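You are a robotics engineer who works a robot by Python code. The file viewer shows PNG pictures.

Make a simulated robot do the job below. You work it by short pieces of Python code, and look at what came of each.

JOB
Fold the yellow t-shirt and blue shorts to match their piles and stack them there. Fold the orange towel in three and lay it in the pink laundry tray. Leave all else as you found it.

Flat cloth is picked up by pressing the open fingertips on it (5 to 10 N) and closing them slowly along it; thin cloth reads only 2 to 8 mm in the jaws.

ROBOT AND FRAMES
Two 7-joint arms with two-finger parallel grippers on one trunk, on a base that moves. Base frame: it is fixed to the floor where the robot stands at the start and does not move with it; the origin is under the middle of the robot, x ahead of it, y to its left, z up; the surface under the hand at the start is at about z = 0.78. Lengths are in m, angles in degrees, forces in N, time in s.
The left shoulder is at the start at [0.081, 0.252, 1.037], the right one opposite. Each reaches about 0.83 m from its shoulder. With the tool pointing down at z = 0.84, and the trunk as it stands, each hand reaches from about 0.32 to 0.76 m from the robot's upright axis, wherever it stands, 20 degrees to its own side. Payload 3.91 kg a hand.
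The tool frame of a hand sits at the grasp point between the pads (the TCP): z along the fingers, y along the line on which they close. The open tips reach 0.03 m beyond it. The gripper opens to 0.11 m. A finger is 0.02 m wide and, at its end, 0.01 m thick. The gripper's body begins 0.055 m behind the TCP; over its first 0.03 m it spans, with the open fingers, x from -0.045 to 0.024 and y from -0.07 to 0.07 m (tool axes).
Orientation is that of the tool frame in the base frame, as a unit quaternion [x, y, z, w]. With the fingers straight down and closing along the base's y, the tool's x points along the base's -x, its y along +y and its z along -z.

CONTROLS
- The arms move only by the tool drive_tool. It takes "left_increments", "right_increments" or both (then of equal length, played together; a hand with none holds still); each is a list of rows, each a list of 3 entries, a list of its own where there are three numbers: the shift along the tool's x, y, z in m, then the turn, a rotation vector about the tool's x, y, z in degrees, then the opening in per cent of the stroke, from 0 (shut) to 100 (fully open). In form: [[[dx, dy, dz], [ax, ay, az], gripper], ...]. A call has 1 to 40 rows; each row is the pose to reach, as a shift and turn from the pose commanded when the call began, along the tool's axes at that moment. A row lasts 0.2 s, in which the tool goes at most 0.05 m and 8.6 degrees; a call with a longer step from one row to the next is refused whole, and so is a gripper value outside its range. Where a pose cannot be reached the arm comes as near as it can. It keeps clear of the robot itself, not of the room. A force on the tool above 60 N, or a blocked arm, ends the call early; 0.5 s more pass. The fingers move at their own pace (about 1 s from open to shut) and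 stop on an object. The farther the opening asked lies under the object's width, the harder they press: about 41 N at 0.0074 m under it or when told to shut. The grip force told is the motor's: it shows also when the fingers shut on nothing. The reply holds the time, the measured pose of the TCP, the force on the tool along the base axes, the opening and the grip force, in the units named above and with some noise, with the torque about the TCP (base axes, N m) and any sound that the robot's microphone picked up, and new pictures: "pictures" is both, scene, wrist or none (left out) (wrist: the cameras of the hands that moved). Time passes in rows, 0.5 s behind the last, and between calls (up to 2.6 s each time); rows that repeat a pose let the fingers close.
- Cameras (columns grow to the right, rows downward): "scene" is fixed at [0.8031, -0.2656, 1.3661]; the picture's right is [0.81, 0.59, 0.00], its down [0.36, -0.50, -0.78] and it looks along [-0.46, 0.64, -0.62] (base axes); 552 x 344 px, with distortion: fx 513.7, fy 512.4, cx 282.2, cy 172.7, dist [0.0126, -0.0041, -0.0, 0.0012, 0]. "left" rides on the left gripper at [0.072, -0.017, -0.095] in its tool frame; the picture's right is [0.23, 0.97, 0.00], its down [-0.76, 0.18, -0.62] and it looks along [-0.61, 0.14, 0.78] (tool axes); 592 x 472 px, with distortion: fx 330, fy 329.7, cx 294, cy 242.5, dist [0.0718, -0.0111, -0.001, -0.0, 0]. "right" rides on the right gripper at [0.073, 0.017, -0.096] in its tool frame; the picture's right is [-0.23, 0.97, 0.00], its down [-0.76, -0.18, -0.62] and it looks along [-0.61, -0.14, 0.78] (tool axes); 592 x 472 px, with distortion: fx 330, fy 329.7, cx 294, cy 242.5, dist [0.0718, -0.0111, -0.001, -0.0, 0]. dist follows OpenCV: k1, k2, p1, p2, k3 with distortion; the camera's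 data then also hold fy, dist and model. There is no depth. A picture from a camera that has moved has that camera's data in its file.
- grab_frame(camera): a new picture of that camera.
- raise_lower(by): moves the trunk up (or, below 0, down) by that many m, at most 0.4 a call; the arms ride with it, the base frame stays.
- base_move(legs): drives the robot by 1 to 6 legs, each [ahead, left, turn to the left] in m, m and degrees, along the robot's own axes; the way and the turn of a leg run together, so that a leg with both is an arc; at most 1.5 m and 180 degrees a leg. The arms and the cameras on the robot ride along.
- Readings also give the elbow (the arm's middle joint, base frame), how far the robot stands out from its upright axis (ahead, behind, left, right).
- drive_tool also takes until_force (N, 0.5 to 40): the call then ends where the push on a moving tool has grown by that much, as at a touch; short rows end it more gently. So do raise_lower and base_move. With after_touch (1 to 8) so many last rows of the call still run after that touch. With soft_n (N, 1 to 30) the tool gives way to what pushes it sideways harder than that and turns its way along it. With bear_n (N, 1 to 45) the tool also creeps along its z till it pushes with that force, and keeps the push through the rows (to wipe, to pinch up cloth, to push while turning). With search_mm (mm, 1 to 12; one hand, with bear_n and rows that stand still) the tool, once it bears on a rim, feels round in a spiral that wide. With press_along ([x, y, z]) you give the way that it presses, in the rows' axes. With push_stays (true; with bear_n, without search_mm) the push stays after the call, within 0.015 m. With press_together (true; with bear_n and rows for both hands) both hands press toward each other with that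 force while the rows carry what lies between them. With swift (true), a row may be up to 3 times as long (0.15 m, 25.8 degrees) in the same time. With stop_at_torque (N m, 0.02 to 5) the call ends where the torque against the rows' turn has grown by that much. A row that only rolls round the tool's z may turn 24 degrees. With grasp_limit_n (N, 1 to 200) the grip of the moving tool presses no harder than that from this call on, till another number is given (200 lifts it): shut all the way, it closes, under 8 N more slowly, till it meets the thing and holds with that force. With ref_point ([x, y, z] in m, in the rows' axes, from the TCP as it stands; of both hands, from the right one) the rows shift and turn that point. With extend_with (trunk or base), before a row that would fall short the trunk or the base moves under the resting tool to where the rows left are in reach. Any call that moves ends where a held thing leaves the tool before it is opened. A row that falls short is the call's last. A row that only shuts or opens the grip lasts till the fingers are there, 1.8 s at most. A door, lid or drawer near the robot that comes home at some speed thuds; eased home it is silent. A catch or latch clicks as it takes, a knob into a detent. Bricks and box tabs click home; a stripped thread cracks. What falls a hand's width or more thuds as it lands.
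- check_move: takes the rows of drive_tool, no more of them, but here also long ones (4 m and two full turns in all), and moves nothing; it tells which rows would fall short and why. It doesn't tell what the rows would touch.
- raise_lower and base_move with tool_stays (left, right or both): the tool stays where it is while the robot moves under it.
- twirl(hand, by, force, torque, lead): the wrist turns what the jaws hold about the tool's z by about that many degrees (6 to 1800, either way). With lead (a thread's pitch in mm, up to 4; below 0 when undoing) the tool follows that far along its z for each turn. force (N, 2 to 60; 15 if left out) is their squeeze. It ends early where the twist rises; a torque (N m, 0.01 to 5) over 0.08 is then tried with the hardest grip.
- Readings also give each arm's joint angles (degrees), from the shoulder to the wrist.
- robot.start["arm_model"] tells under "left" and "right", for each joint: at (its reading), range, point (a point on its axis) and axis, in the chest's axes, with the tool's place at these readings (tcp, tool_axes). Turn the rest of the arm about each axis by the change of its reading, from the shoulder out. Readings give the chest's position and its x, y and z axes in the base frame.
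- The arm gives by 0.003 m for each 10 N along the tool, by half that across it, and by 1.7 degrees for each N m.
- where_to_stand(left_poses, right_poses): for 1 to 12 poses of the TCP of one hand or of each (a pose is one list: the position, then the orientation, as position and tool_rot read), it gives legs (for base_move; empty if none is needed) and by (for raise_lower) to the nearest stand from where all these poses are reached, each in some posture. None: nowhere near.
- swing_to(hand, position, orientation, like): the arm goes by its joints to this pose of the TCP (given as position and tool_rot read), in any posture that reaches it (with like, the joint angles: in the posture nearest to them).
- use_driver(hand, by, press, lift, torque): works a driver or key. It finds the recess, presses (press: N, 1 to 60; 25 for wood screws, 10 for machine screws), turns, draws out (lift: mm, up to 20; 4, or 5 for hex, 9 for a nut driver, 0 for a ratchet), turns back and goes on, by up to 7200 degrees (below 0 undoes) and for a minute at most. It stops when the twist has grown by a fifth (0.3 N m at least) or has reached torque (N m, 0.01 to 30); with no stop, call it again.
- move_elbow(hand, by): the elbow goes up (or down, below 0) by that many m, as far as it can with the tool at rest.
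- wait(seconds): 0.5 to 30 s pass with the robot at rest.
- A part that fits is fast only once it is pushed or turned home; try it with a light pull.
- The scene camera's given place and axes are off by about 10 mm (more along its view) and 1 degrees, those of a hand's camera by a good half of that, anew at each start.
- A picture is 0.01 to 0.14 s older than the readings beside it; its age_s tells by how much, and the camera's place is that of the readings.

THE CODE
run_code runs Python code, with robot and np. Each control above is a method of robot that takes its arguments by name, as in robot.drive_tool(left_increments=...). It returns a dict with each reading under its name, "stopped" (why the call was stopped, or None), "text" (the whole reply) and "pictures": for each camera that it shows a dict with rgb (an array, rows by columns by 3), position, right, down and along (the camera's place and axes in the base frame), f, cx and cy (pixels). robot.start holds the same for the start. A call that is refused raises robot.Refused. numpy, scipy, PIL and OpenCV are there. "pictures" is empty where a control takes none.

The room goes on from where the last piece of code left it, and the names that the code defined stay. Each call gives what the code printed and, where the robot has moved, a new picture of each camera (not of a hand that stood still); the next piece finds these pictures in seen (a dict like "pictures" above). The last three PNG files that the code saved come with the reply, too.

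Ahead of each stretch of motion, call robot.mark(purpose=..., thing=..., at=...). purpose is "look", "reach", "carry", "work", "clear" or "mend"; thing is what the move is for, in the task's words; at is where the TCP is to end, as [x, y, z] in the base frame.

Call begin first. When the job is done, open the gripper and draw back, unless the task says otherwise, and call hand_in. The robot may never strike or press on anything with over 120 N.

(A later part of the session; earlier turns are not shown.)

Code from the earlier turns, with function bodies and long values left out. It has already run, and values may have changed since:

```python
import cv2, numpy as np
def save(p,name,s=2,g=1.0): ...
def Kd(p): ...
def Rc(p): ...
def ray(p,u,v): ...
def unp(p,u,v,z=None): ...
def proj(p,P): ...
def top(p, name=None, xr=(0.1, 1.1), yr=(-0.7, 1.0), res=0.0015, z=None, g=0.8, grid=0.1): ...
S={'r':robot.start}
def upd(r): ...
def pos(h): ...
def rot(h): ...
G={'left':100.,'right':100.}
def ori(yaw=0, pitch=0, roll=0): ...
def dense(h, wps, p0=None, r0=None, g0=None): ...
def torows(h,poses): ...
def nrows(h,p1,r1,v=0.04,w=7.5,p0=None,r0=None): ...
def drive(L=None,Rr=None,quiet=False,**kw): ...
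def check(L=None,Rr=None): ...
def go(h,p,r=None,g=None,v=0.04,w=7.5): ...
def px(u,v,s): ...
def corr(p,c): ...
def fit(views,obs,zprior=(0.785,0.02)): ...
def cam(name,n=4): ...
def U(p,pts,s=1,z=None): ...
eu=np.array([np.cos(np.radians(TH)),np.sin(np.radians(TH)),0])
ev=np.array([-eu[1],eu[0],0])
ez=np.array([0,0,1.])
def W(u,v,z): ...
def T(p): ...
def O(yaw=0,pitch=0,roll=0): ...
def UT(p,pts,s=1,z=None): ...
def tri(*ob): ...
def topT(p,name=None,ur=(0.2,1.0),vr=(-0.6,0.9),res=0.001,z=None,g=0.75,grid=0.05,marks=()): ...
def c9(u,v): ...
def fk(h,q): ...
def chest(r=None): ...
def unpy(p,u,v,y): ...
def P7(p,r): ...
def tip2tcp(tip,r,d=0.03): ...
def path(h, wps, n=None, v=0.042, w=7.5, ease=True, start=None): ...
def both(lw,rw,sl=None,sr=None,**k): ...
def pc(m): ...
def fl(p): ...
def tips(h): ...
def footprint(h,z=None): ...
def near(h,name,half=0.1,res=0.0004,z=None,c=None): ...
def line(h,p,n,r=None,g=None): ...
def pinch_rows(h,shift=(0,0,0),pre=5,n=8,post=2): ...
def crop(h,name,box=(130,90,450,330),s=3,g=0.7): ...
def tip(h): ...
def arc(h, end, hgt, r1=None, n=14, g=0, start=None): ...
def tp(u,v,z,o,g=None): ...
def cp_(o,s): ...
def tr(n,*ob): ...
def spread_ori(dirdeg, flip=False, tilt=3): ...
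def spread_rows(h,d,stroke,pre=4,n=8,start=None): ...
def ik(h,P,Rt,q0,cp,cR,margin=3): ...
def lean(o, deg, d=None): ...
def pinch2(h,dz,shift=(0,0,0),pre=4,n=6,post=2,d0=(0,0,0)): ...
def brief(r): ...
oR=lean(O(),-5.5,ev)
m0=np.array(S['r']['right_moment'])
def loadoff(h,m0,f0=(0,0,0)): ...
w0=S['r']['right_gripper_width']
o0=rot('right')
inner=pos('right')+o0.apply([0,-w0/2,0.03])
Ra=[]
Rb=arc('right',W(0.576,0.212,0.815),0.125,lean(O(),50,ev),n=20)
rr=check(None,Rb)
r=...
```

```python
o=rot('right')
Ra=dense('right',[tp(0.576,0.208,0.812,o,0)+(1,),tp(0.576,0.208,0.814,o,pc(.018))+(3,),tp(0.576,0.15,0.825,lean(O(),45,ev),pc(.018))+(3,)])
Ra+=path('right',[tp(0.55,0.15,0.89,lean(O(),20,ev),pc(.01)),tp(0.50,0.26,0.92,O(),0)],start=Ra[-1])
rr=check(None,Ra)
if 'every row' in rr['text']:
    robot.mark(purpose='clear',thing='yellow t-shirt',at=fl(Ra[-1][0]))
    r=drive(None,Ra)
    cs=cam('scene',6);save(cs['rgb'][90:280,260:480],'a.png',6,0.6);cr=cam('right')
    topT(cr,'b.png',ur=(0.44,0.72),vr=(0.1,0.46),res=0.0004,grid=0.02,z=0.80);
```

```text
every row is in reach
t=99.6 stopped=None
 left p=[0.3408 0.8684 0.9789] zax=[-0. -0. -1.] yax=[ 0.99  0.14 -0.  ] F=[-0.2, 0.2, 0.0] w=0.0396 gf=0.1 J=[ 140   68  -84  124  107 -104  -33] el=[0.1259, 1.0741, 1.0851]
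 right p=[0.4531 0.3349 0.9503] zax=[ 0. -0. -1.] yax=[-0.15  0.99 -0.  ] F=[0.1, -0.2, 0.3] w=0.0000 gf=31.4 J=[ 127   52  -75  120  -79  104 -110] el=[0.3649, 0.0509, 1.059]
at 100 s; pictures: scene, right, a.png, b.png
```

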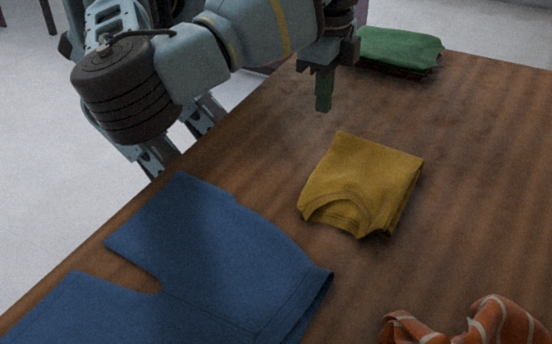

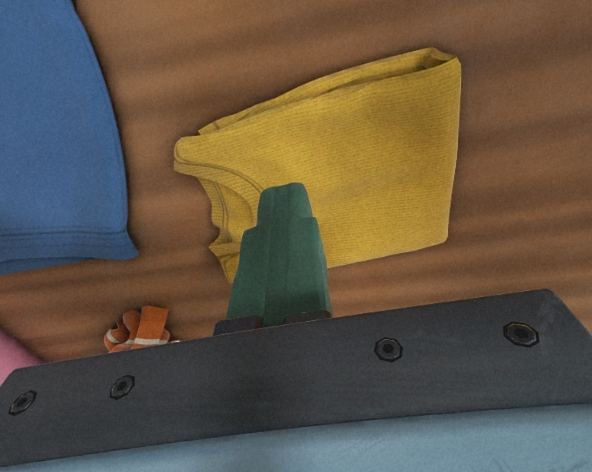

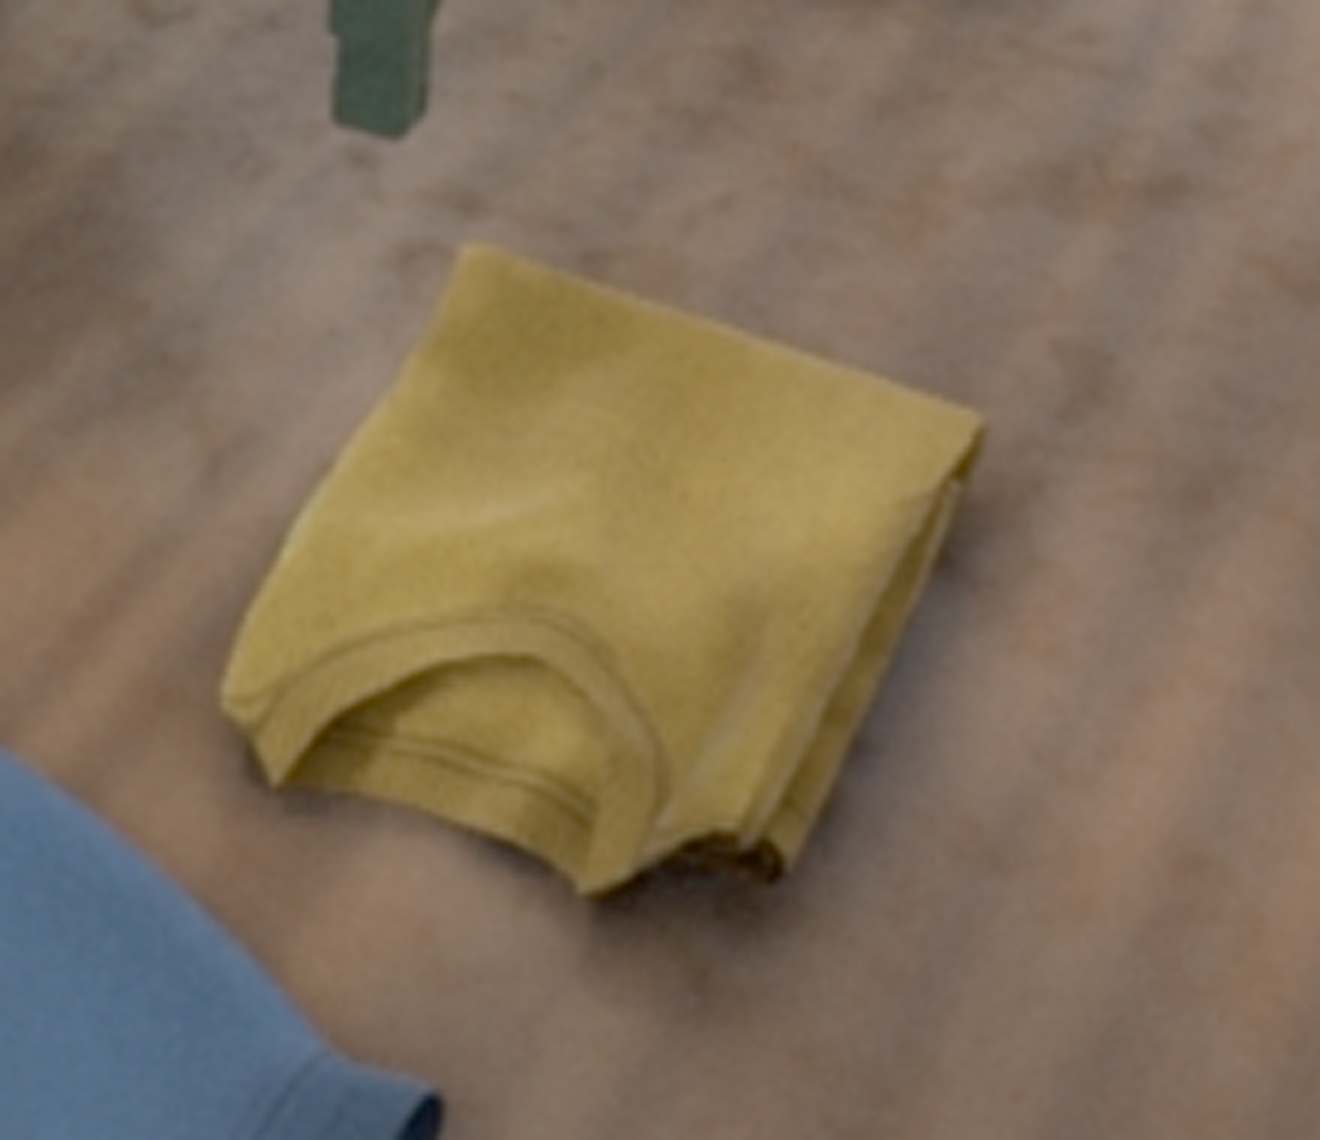

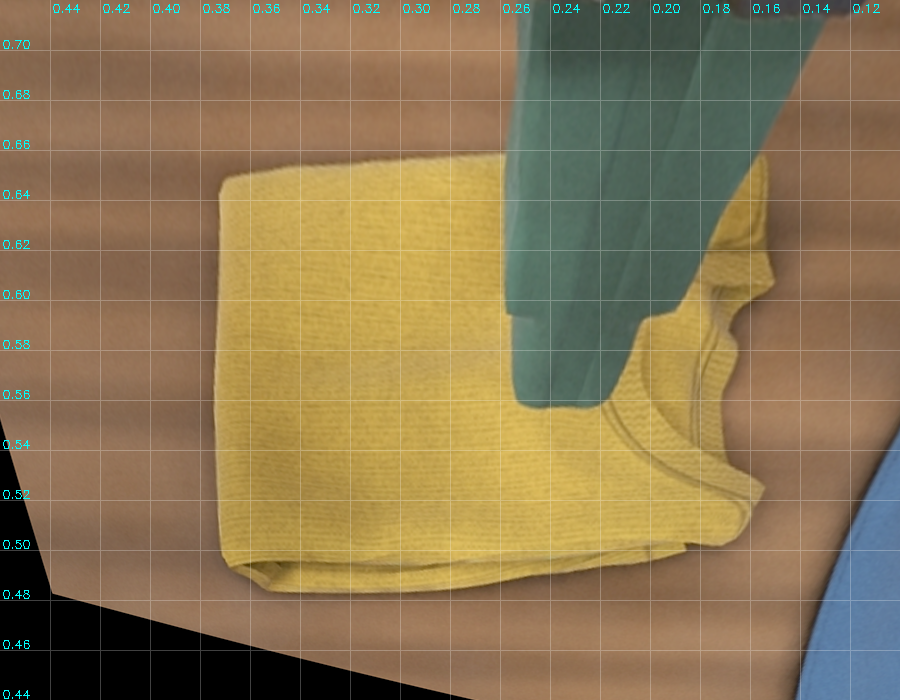

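```python
oG=lean(O(-180),15,-ev)
print(oG.apply([0,0,1])@ev,oG.apply([0,1,0])@ev)
La=path('left',[tp(0.56,0.50,0.90,lean(O(-160),12,-ev),pc(.034)),tp(0.572,0.368,0.84,oG,pc(.034))])
Ra=path('right',[(W(0.50,0.08,0.97),O(),pc(.03))],n=len(La))
Lb=dense('left',[tp(0.572,0.362,0.785,oG)+(2,),tp(0.572,0.352,0.785,lean(O(-180),28,-ev))+(2,)],*La[-1])
Lc=path('left',[tp(0.572,0.37,0.92,lean(O(-175),25,-ev)),tp(0.58,0.48,1.05,lean(O(-145),20,-ev*.82+eu*.57)),tp(0.66,0.743,1.05,lean(O(-90),15))],start=Lb[-1])
print(len(La),len(Lc));check(La+Lb+Lc,Ra);
```

```text
-0.25881904510252085 -0.9659258262890684
14 18
every row is in reach
at 100 s; pictures: scene
```

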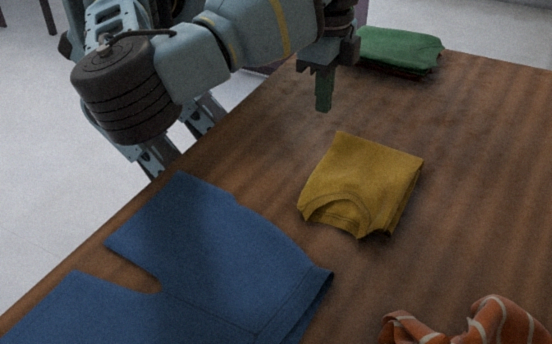

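```python
Ra=path('right',[(W(0.45,0.10,0.97),O(),pc(.03))],n=len(La))
robot.mark(purpose='reach',thing='folded yellow t-shirt',at=fl(tip2tcp(W(0.572,0.362,0.785),oG)))
r=drive(La,Ra);cl=cam('left')
topT(cl,'b.png',ur=(0.44,0.72),vr=(0.2,0.46),res=0.0004,grid=0.02,z=0.792,marks=footprint('left'));
```

```text
t=103.0 stopped=None
 left p=[0.5065 0.4606 0.8689] zax=[ 0.04 -0.25 -0.97] yax=[ 0.15 -0.95  0.26] F=[-0.2, -0.2, 0.1] w=0.0336 gf=0.1 J=[ 122    1  -86   79   92  -79 -102] el=[0.361, 0.784, 1.0341]
 right p=[0.4295 0.1695 0.9696] zax=[ 0.    0.01 -1.  ] yax=[-0.16  0.99  0.01] F=[0.0, 0.1, -0.4] w=0.0311 gf=0.0 J=[ 126   81  -69  123  -76  109 -135] el=[0.2348, -0.0471, 1.0531]
at 103 s; pictures: scene, right, left, b.png
```

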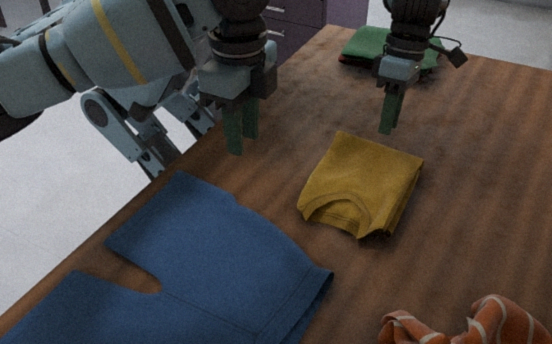

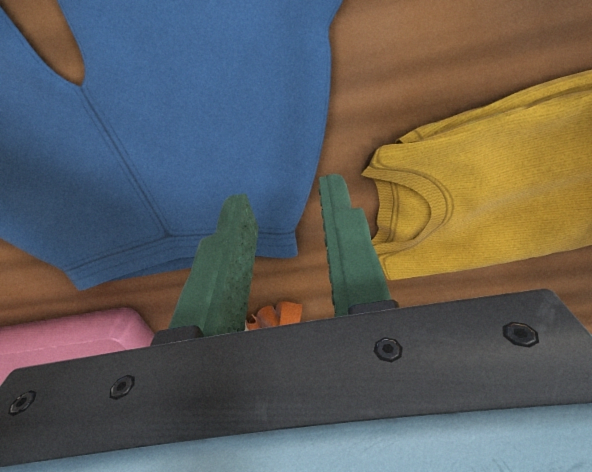

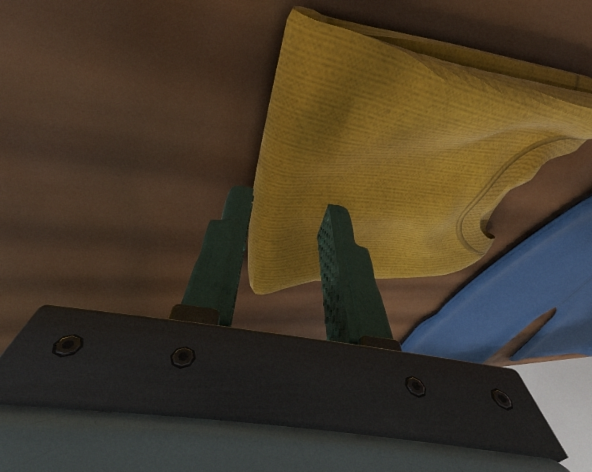

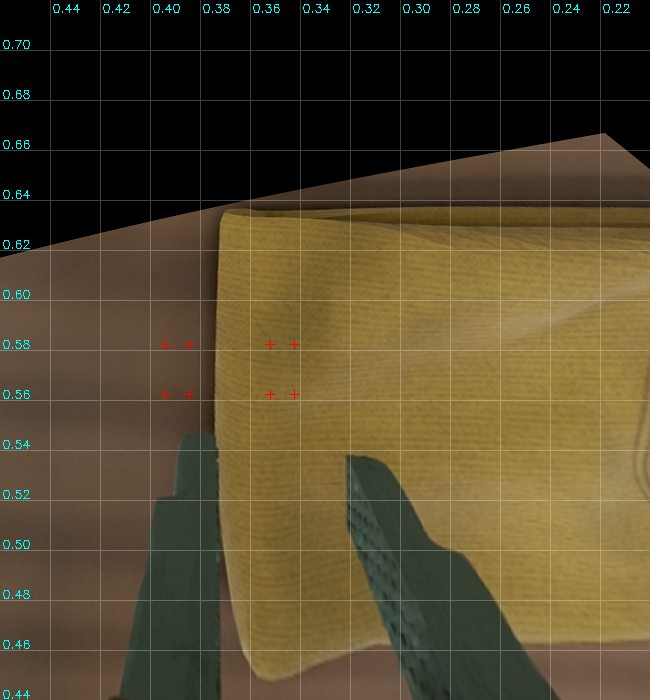

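```python
m0=np.array(S['r']['left_moment'])
La=dense('left',[tp(0.564,0.3635,0.805,oG)+(2,),tp(0.564,0.3625,0.793,oG)+(1,)])
r=drive(La,quiet=True)
r=drive([tp(0.564,0.3615,0.789,oG,G['left'])]*5,bear_n=7);print(m0,r['left_moment'],T(tip('left')),loadoff('left',m0))
crop('left','a.png',(130,30,450,330))
```

```text
t=105.2 stopped=None
 left p=[0.4999 0.4518 0.8156] zax=[ 0.04 -0.25 -0.97] yax=[ 0.16 -0.95  0.25] F=[-1.9, 1.5, 6.4] w=0.0338 gf=0.0 J=[ 118    0  -89   79   86  -75 -101] el=[0.3599, 0.778, 1.004]
 right p=[0.429  0.1694 0.9696] zax=[ 0.    0.01 -1.  ] yax=[-0.16  0.99  0.01] F=[-0.2, 0.0, -0.2] w=0.0311 gf=0.1 J=[ 126   81  -69  123  -76  109 -135] el=[0.2348, -0.0471, 1.0531]
   ! left_mean force : [-1.36, 1.19, 5.98]
   ! right_mean force : [0.02, 0.06, -0.25]
[ 0.06 -0.02  0.01] [0.18, 0.14, 0.01] [0.56457756 0.36050767 0.78656037] -0.021191151534091675
at 105 s; pictures: scene, left, a.png
```

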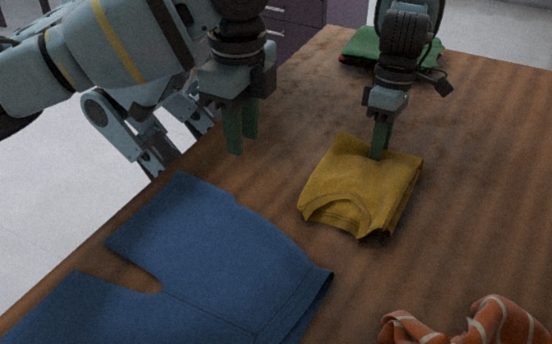

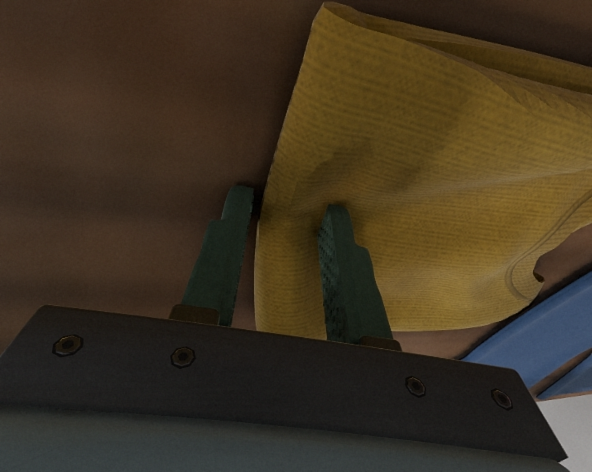

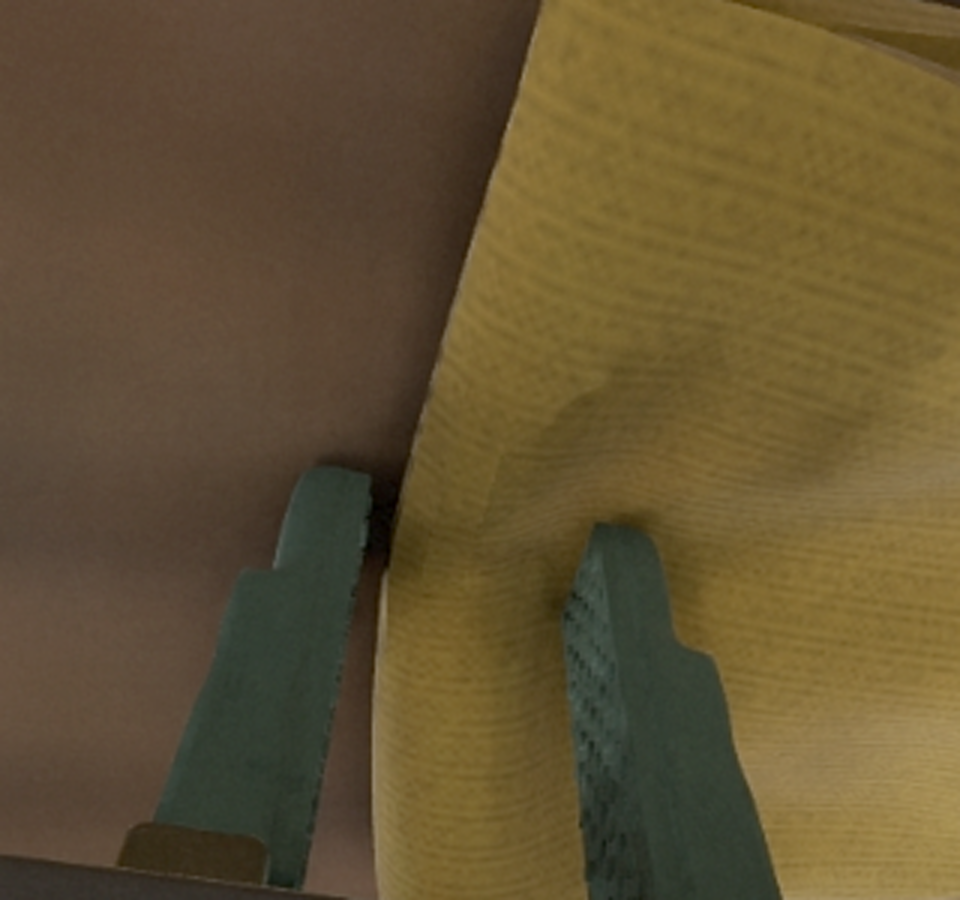

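```python
w0=S['r']['left_gripper_width'];o0=rot('left')
Bp=pos('left')+o0.apply([0,w0/2,0.03]);Bp=Bp-ez*0.003
La=[]
for w in [w0,w0,w0,0.030,0.026,0.022,0.018,0.014,0,0,0]:
    we=max(w,0.011);th=np.degrees(np.arcsin(0.0075/(we+0.01)));o=lean(O(-180),th,-ev)
    La.append((Bp-o.apply([0,we/2,0.03]),o,pc(w)))
r=drive(La,bear_n=6)
crop('left','a.png',(130,30,450,330))
cs=cam('scene',6);save(cs['rgb'][90:280,260:480],'b.png',5,0.6)
```

```text
t=108.6 stopped=None
 left p=[0.501  0.4439 0.8136] zax=[ 0.06 -0.35 -0.93] yax=[ 0.14 -0.92  0.36] F=[-0.5, 1.0, 5.7] w=0.0069 gf=11.1 J=[ 115    2  -87   81   85  -70 -102] el=[0.3571, 0.79, 0.9892]
 right p=[0.4291 0.1692 0.9697] zax=[ 0.    0.01 -1.  ] yax=[-0.16  0.99  0.01] F=[0.0, 0.1, -0.2] w=0.0311 gf=0.1 J=[ 126   81  -69  123  -76  109 -135] el=[0.2351, -0.0479, 1.0528]
   ! left_mean force : [-0.62, 0.81, 5.84]
   ! right_mean force : [0.1, -0.02, -0.4]
at 109 s; pictures: scene, left, a.png, b.png
```

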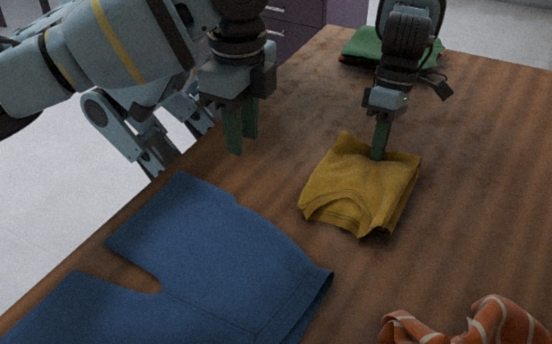

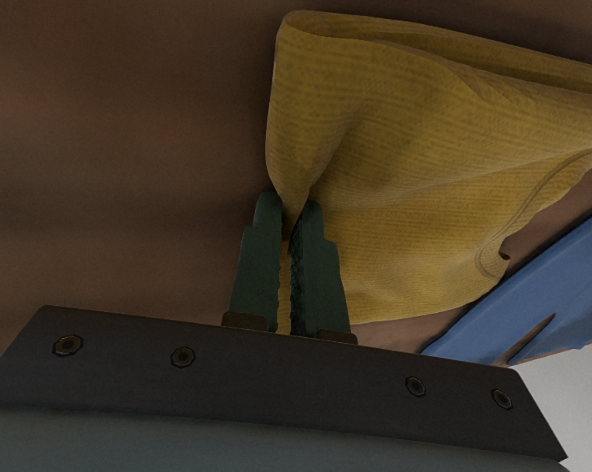

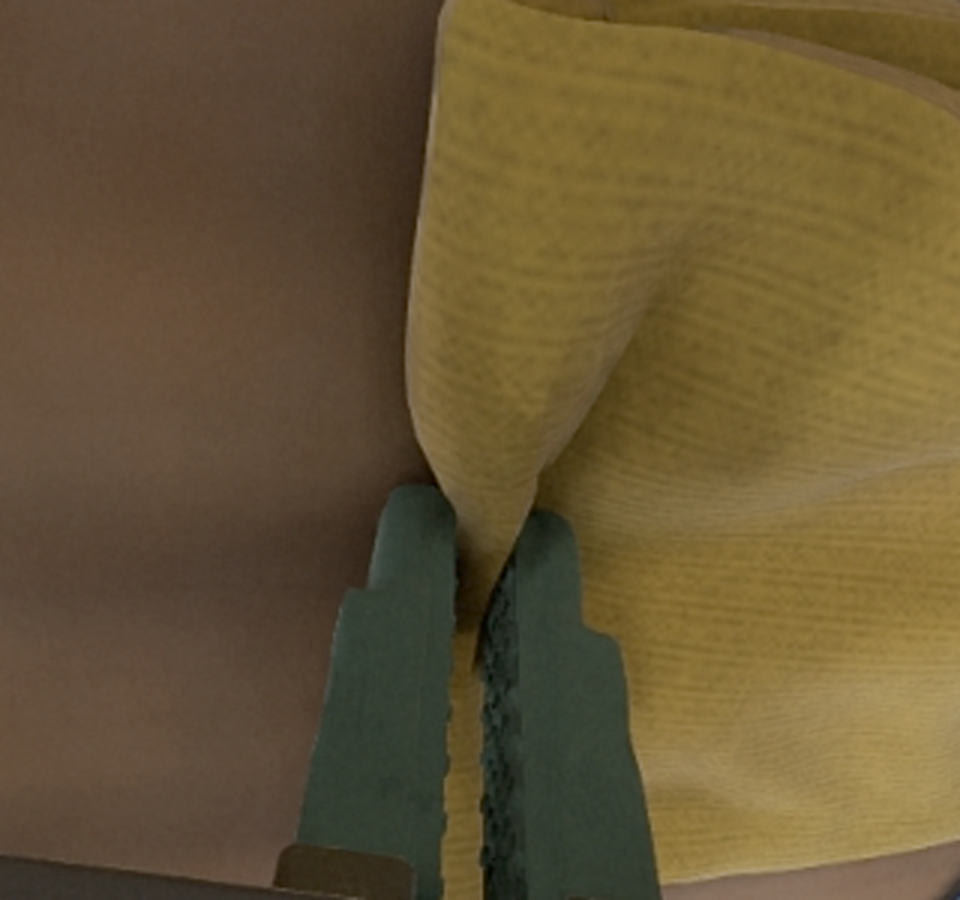

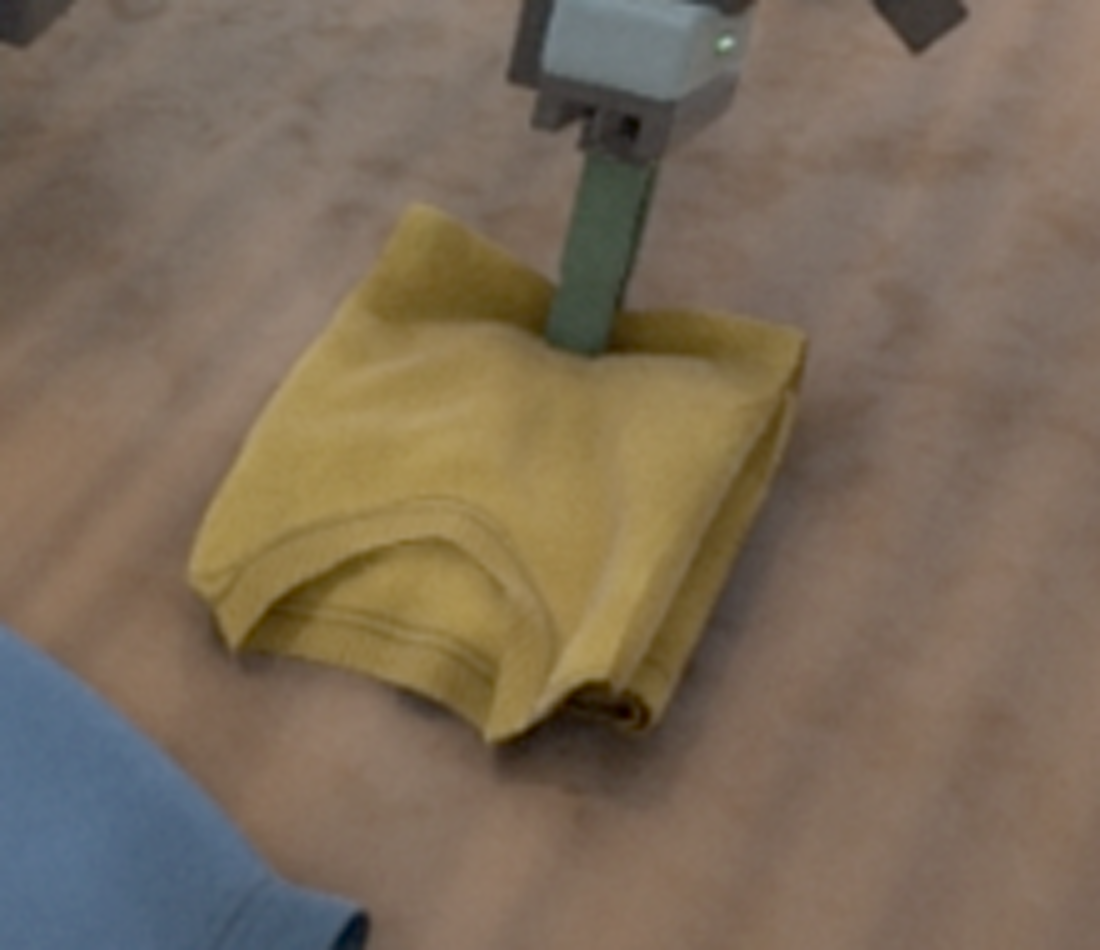

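```python
def OL(yaw,t):  # left hand: yawed, fingers leaning along its own +y
    o=O(yaw);return lean(o,t,o.apply([0,1,0]))
Lc=path('left',[tp(0.565,0.335,0.88,OL(-180,21)),tp(0.57,0.38,1.01,OL(-165,18)),tp(0.59,0.56,1.05,OL(-125,15)),tp(0.615,0.752,1.045,OL(-87.5,15))],v=0.035,w=6)
rr=check(Lc)
if 'every row' in rr['text']:
    robot.mark(purpose='carry',thing='folded yellow t-shirt to its pile',at=fl(tip2tcp(W(0.389,0.741,0.825),OL(-87.5,35))))
    r=drive(Lc)
    cs=cam('scene',6);save(cs['rgb'][0:150,300:552],'b.png',5,0.6)
```

```text
every row is in reach
t=113.7 stopped=None
 left p=[0.4835 0.8374 1.0705] zax=[ 0.25  0.05 -0.97] yax=[0.95 0.19 0.26] F=[-0.2, -0.6, -0.5] w=0.0062 gf=7.8 J=[ 143   47  -78   98   94 -104  -36] el=[0.2252, 1.0139, 1.1261]
 right p=[0.4295 0.1691 0.9694] zax=[ 0.    0.01 -1.  ] yax=[-0.16  0.99  0.01] F=[0.3, -0.4, -0.4] w=0.0311 gf=0.2 J=[ 126   81  -69  123  -76  108 -135] el=[0.2351, -0.0479, 1.0528]
at 114 s; pictures: scene, left, b.png
```

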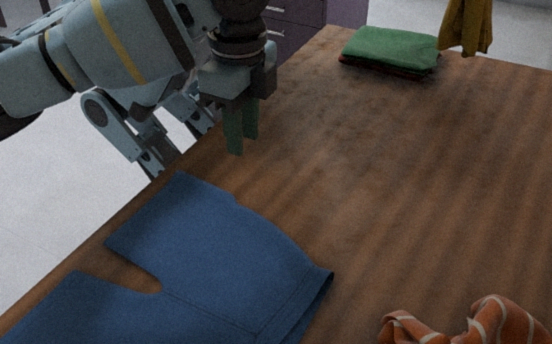

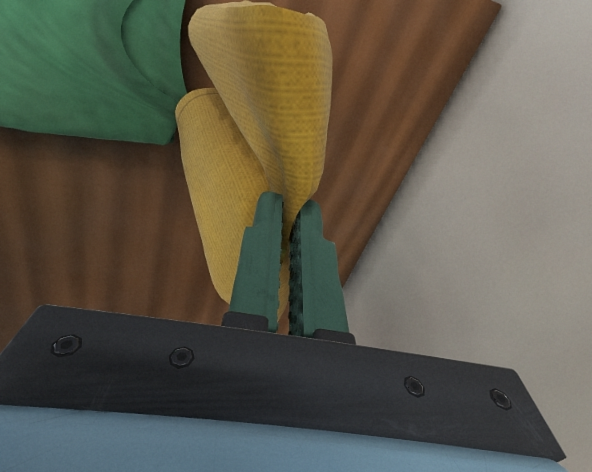

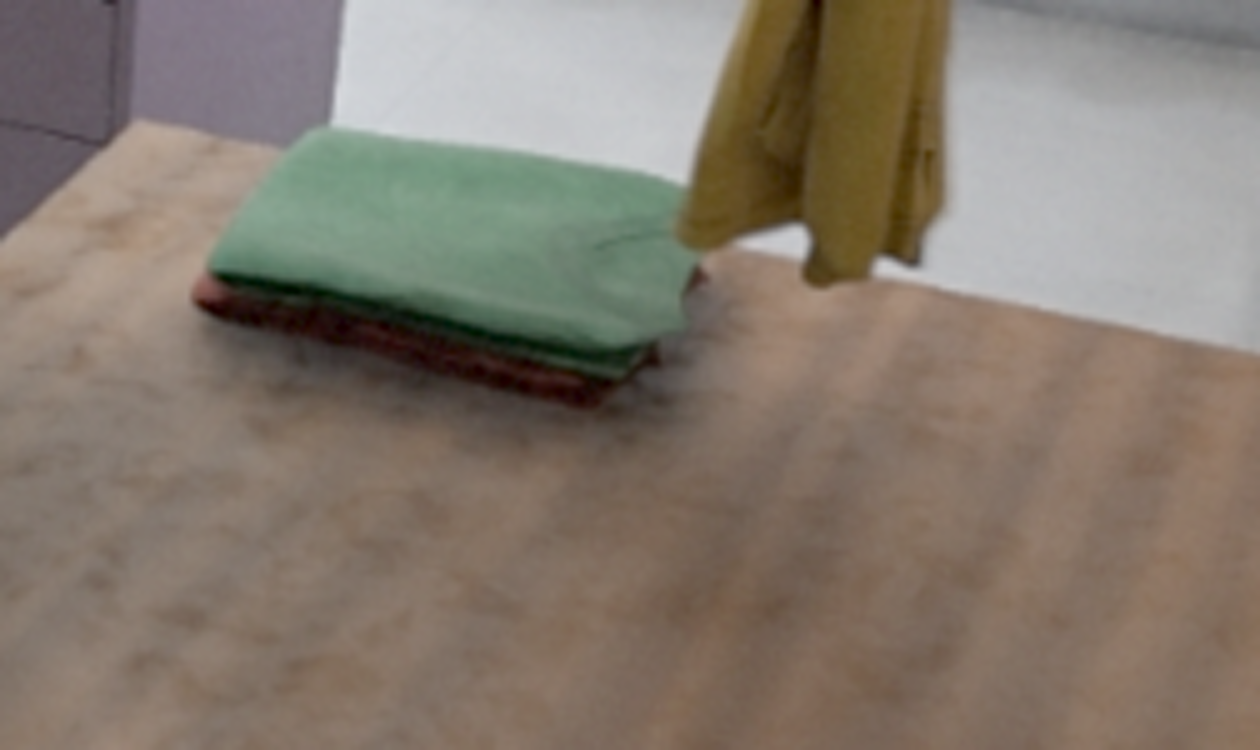

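```python
def unpv(p,u,v,vv):
    r=ray(p,u,v);o=np.array(p['position']);return T(o+r*(vv-o@ev)/(r@ev))
f=cp_((300,0),5)
for n,a,vv in[('hemR',(685,238),0.685),('collarR',(820,285),0.69),('collarL',(915,262),0.80),('hem mid',(800,222),0.75)]: print(n,np.round(unpv(cs,*f(*a),vv),3))
cl=cam('left');print([np.round(T(unp(cl,185,95,z)),3) for z in(0.84,0.86)])
r=upd(robot.base_move(legs=[[-0.03,-0.22,0.0]],tool_stays='left'));brief(r);print(T(tip('left')))
Ld=path('left',[tp(0.625,0.752,1.005,OL(-87.5,28)),tp(0.55,0.749,0.975,OL(-87.5,35)),tp(0.45,0.744,0.90,OL(-87.5,40)),tp(0.389,0.741,0.83,OL(-87.5,40))],v=0.025,w=6)
check(Ld);
```

```text
hemR [0.588 0.685 0.856]
collarR [0.647 0.69  0.845]
collarL [0.675 0.8   0.814]
hem mid [0.626 0.75  0.844]
[array([0.577, 0.72 , 0.84 ]), array([0.577, 0.726, 0.86 ])]
t=120.7 stopped=None
 left p=[0.4833 0.8359 1.0705] zax=[ 0.26  0.05 -0.97] yax=[0.95 0.19 0.26] F=[-0.4, -0.2, -0.7] w=0.0062 gf=8.2 J=[ 143   61  -79   76   88 -104  -73] el=[0.1649, 0.834, 1.1052]
 right p=[ 0.4329 -0.0544  0.9695] zax=[ 0.    0.01 -1.  ] yax=[-0.16  0.99  0.01] F=[0.0, 0.1, 0.2] w=0.0311 gf=0.1 J=[ 126   80  -69  123  -76  109 -135] el=[0.2391, -0.2709, 1.0519]
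[0.6159289  0.75034142 1.0415379 ]
left hand would fall short: row 18 (row 18: joint 4 at its end (1 is at the shoulder); short by 0.007 m and 0.0 degrees; the last pose is in reach with the trunk moved by 0.05 m; with extend_with the robot looks for a place from which the rows are in reach)
at 121 s; pictures: scene, right
```

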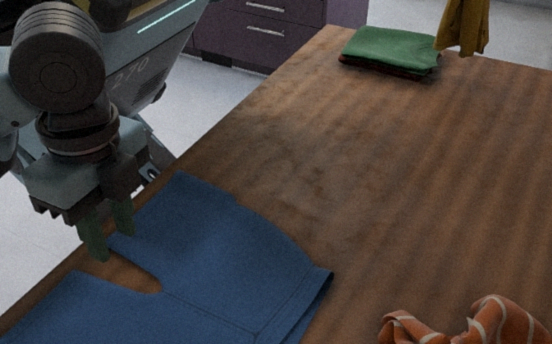

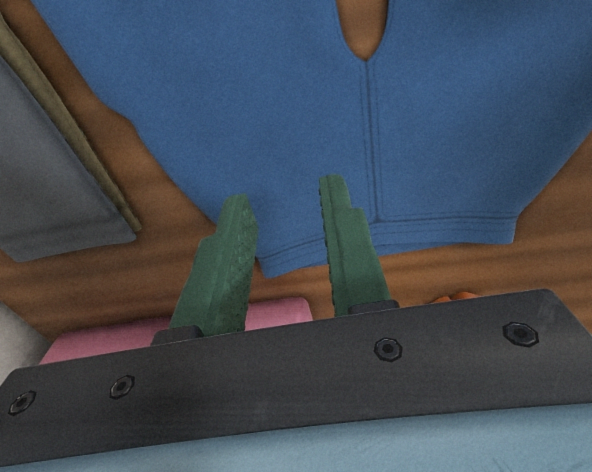

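```python
Ld=path('left',[tp(0.615,0.751,1.0,OL(-87.5,28)),tp(0.57,0.749,0.983,OL(-87.5,33)),tp(0.52,0.747,0.96,OL(-87.5,35))],v=0.02,w=5)
r=drive(Ld)
cs=cam('scene',6);save(cs['rgb'][0:150,300:552],'b.png',5,0.6)
```

```text
t=126.0 stopped=None
 left p=[0.3798 0.8149 0.9845] zax=[ 0.55  0.11 -0.82] yax=[0.81 0.16 0.57] F=[-0.3, -0.4, -0.2] w=0.0062 gf=7.5 J=[130  93 -77 121  82 -77 -59] el=[-0.01, 0.866, 1.0461]
 right p=[ 0.433  -0.0546  0.9695] zax=[ 0.    0.01 -1.  ] yax=[-0.16  0.99  0.01] F=[0.1, 0.1, 0.0] w=0.0311 gf=0.1 J=[ 126   80  -69  123  -76  109 -135] el=[0.2391, -0.2709, 1.0519]
at 126 s; pictures: scene, left, b.png
```

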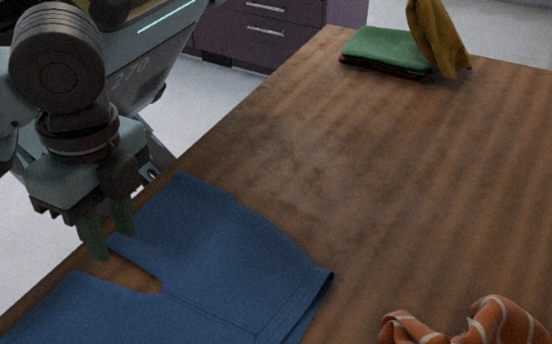

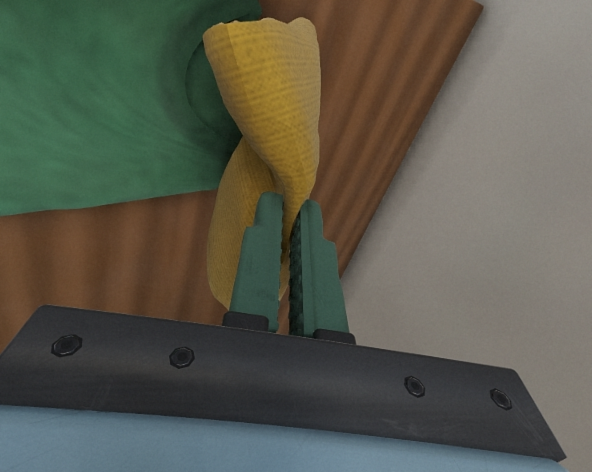

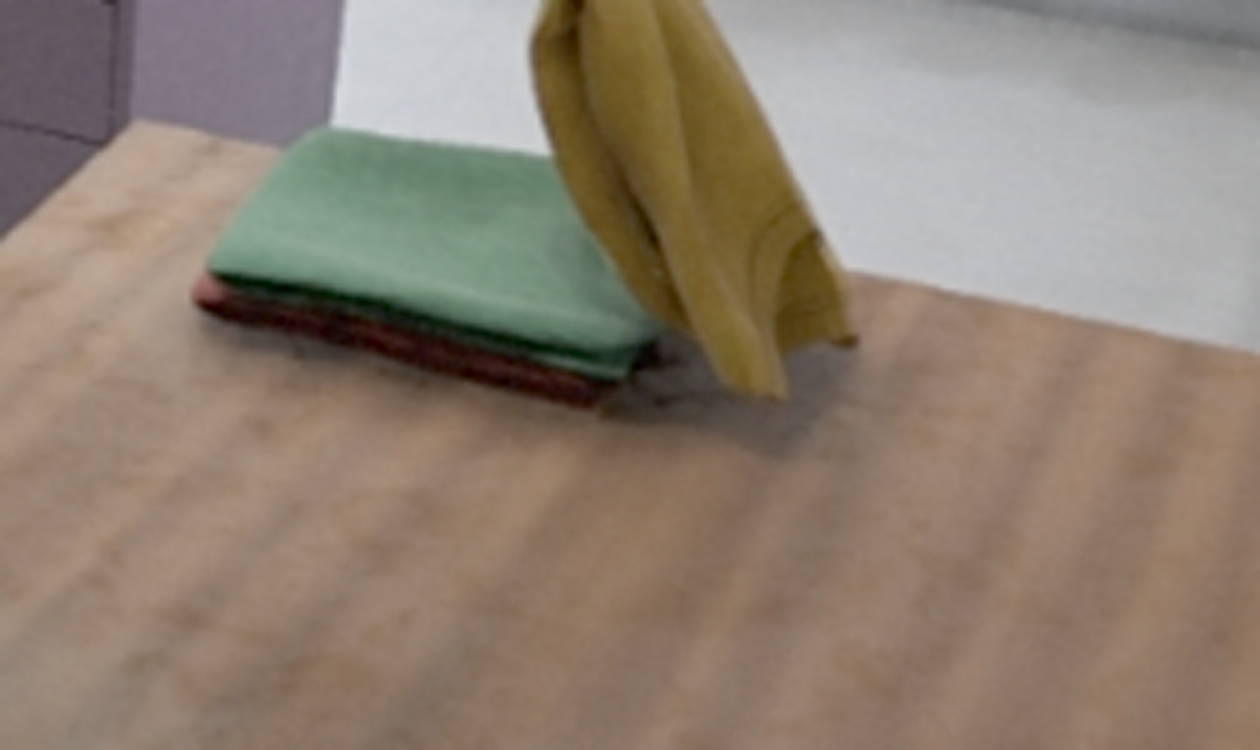

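```python
Ld=path('left',[tp(0.45,0.744,0.905,OL(-87.5,37)),tp(0.392,0.741,0.838,OL(-87.5,36))],v=0.02,w=5)
rr=check(Ld)
r=drive(Ld)
cs=cam('scene',6);save(cs['rgb'][0:150,300:552],'b.png',5,0.6)
topT(cam('left'),'a.png',ur=(0.3,0.66),vr=(0.58,0.88),res=0.0004,grid=0.02,z=0.825);
```

```text
every row is in reach
t=129.4 stopped=None
 left p=[0.2551 0.7902 0.8608] zax=[ 0.59  0.11 -0.8 ] yax=[0.79 0.16 0.6 ] F=[0.1, 0.1, 0.2] w=0.0062 gf=8.0 J=[125 122 -97 143  68 -54 -60] el=[-0.1631, 0.8061, 1.0299]
 right p=[ 0.4331 -0.0546  0.9694] zax=[ 0.    0.01 -1.  ] yax=[-0.16  0.99  0.01] F=[0.1, 0.2, 0.1] w=0.0311 gf=0.1 J=[ 126   80  -69  123  -76  109 -135] el=[0.2391, -0.2709, 1.0519]
at 130 s; pictures: scene, left, b.png, a.png
```

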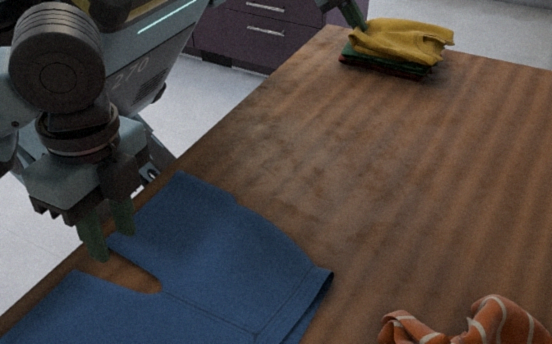

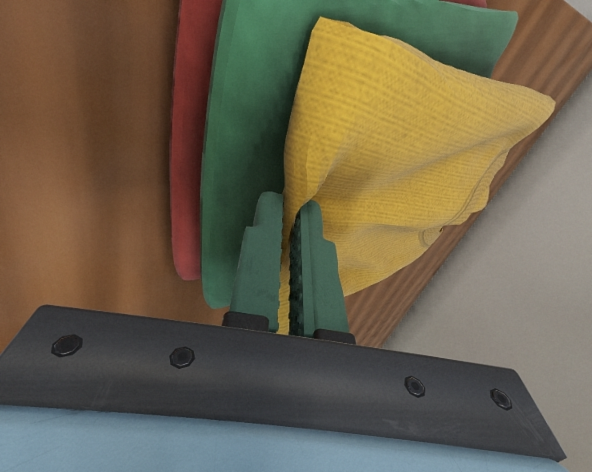

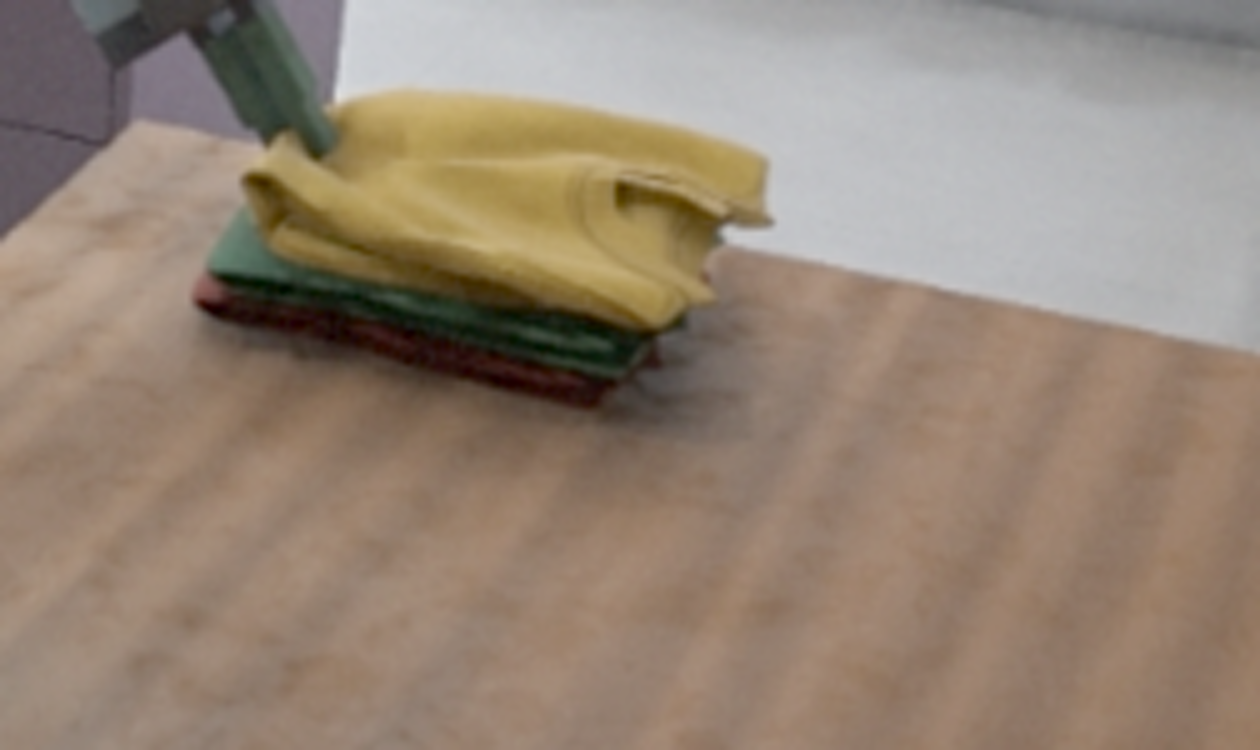

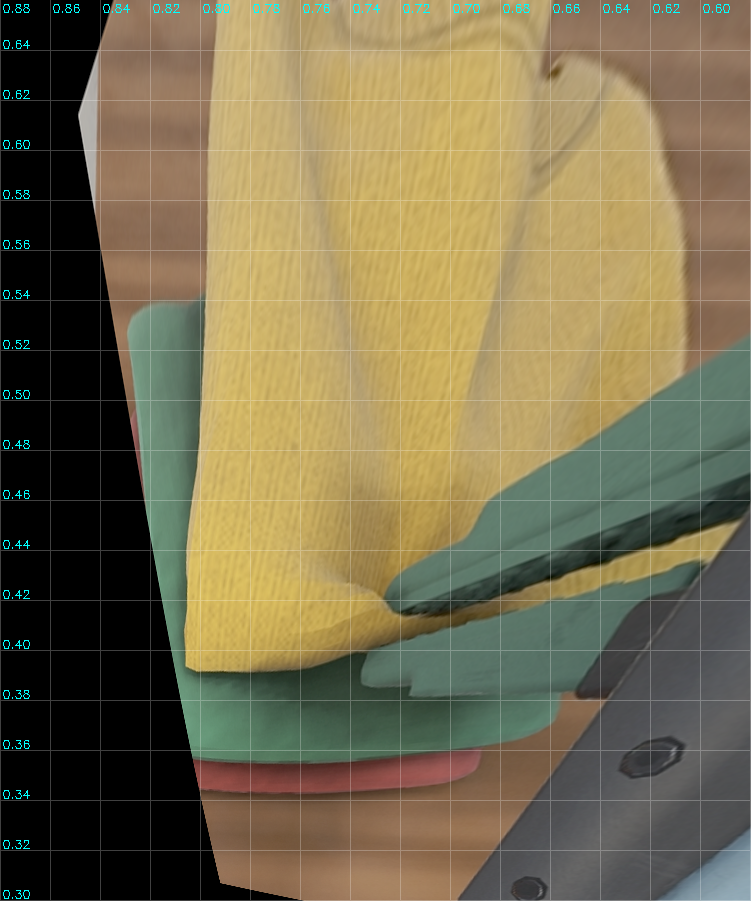

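```python
La=dense('left',[tp(0.386,0.744,0.826,OL(-87.5,33),0)+(2,),tp(0.386,0.744,0.831,OL(-87.5,32),pc(.028))+(3,),tp(0.372,0.744,0.865,OL(-87.5,26),pc(.028))+(2,)])
La+=path('left',[tp(0.41,0.76,0.93,OL(-87.5,12),pc(.02)),tp(0.47,0.79,0.96,OL(-87.5,0),0)],start=La[-1])
rr=check(La)
if 'every row' in rr['text']:
    robot.mark(purpose='clear',thing='folded yellow t-shirt',at=fl(La[-1][0]))
    r=drive(La)
    cs=cam('scene',8);save(cs['rgb'][0:110,315:480],'b.png',7,0.6);cl=cam('left')
    topT(cl,'a.png',ur=(0.3,0.66),vr=(0.58,0.88),res=0.0004,grid=0.02,z=0.83);
```

```text
every row is in reach
t=133.0 stopped=None
 left p=[0.3415 0.8546 0.9893] zax=[-0.01  0.01 -1.  ] yax=[ 0.98  0.2  -0.01] F=[0.0, 0.1, 0.3] w=0.0000 gf=31.0 J=[ 125   81  -66   97   93 -115  -70] el=[0.063, 0.8671, 1.051]
 right p=[ 0.433  -0.0546  0.9694] zax=[ 0.    0.01 -1.  ] yax=[-0.16  0.99  0.01] F=[-0.2, -0.1, -0.2] w=0.0311 gf=0.1 J=[ 126   80  -69  123  -76  109 -135] el=[0.2391, -0.2709, 1.0519]
at 133 s; pictures: scene, left, b.png, a.png
```

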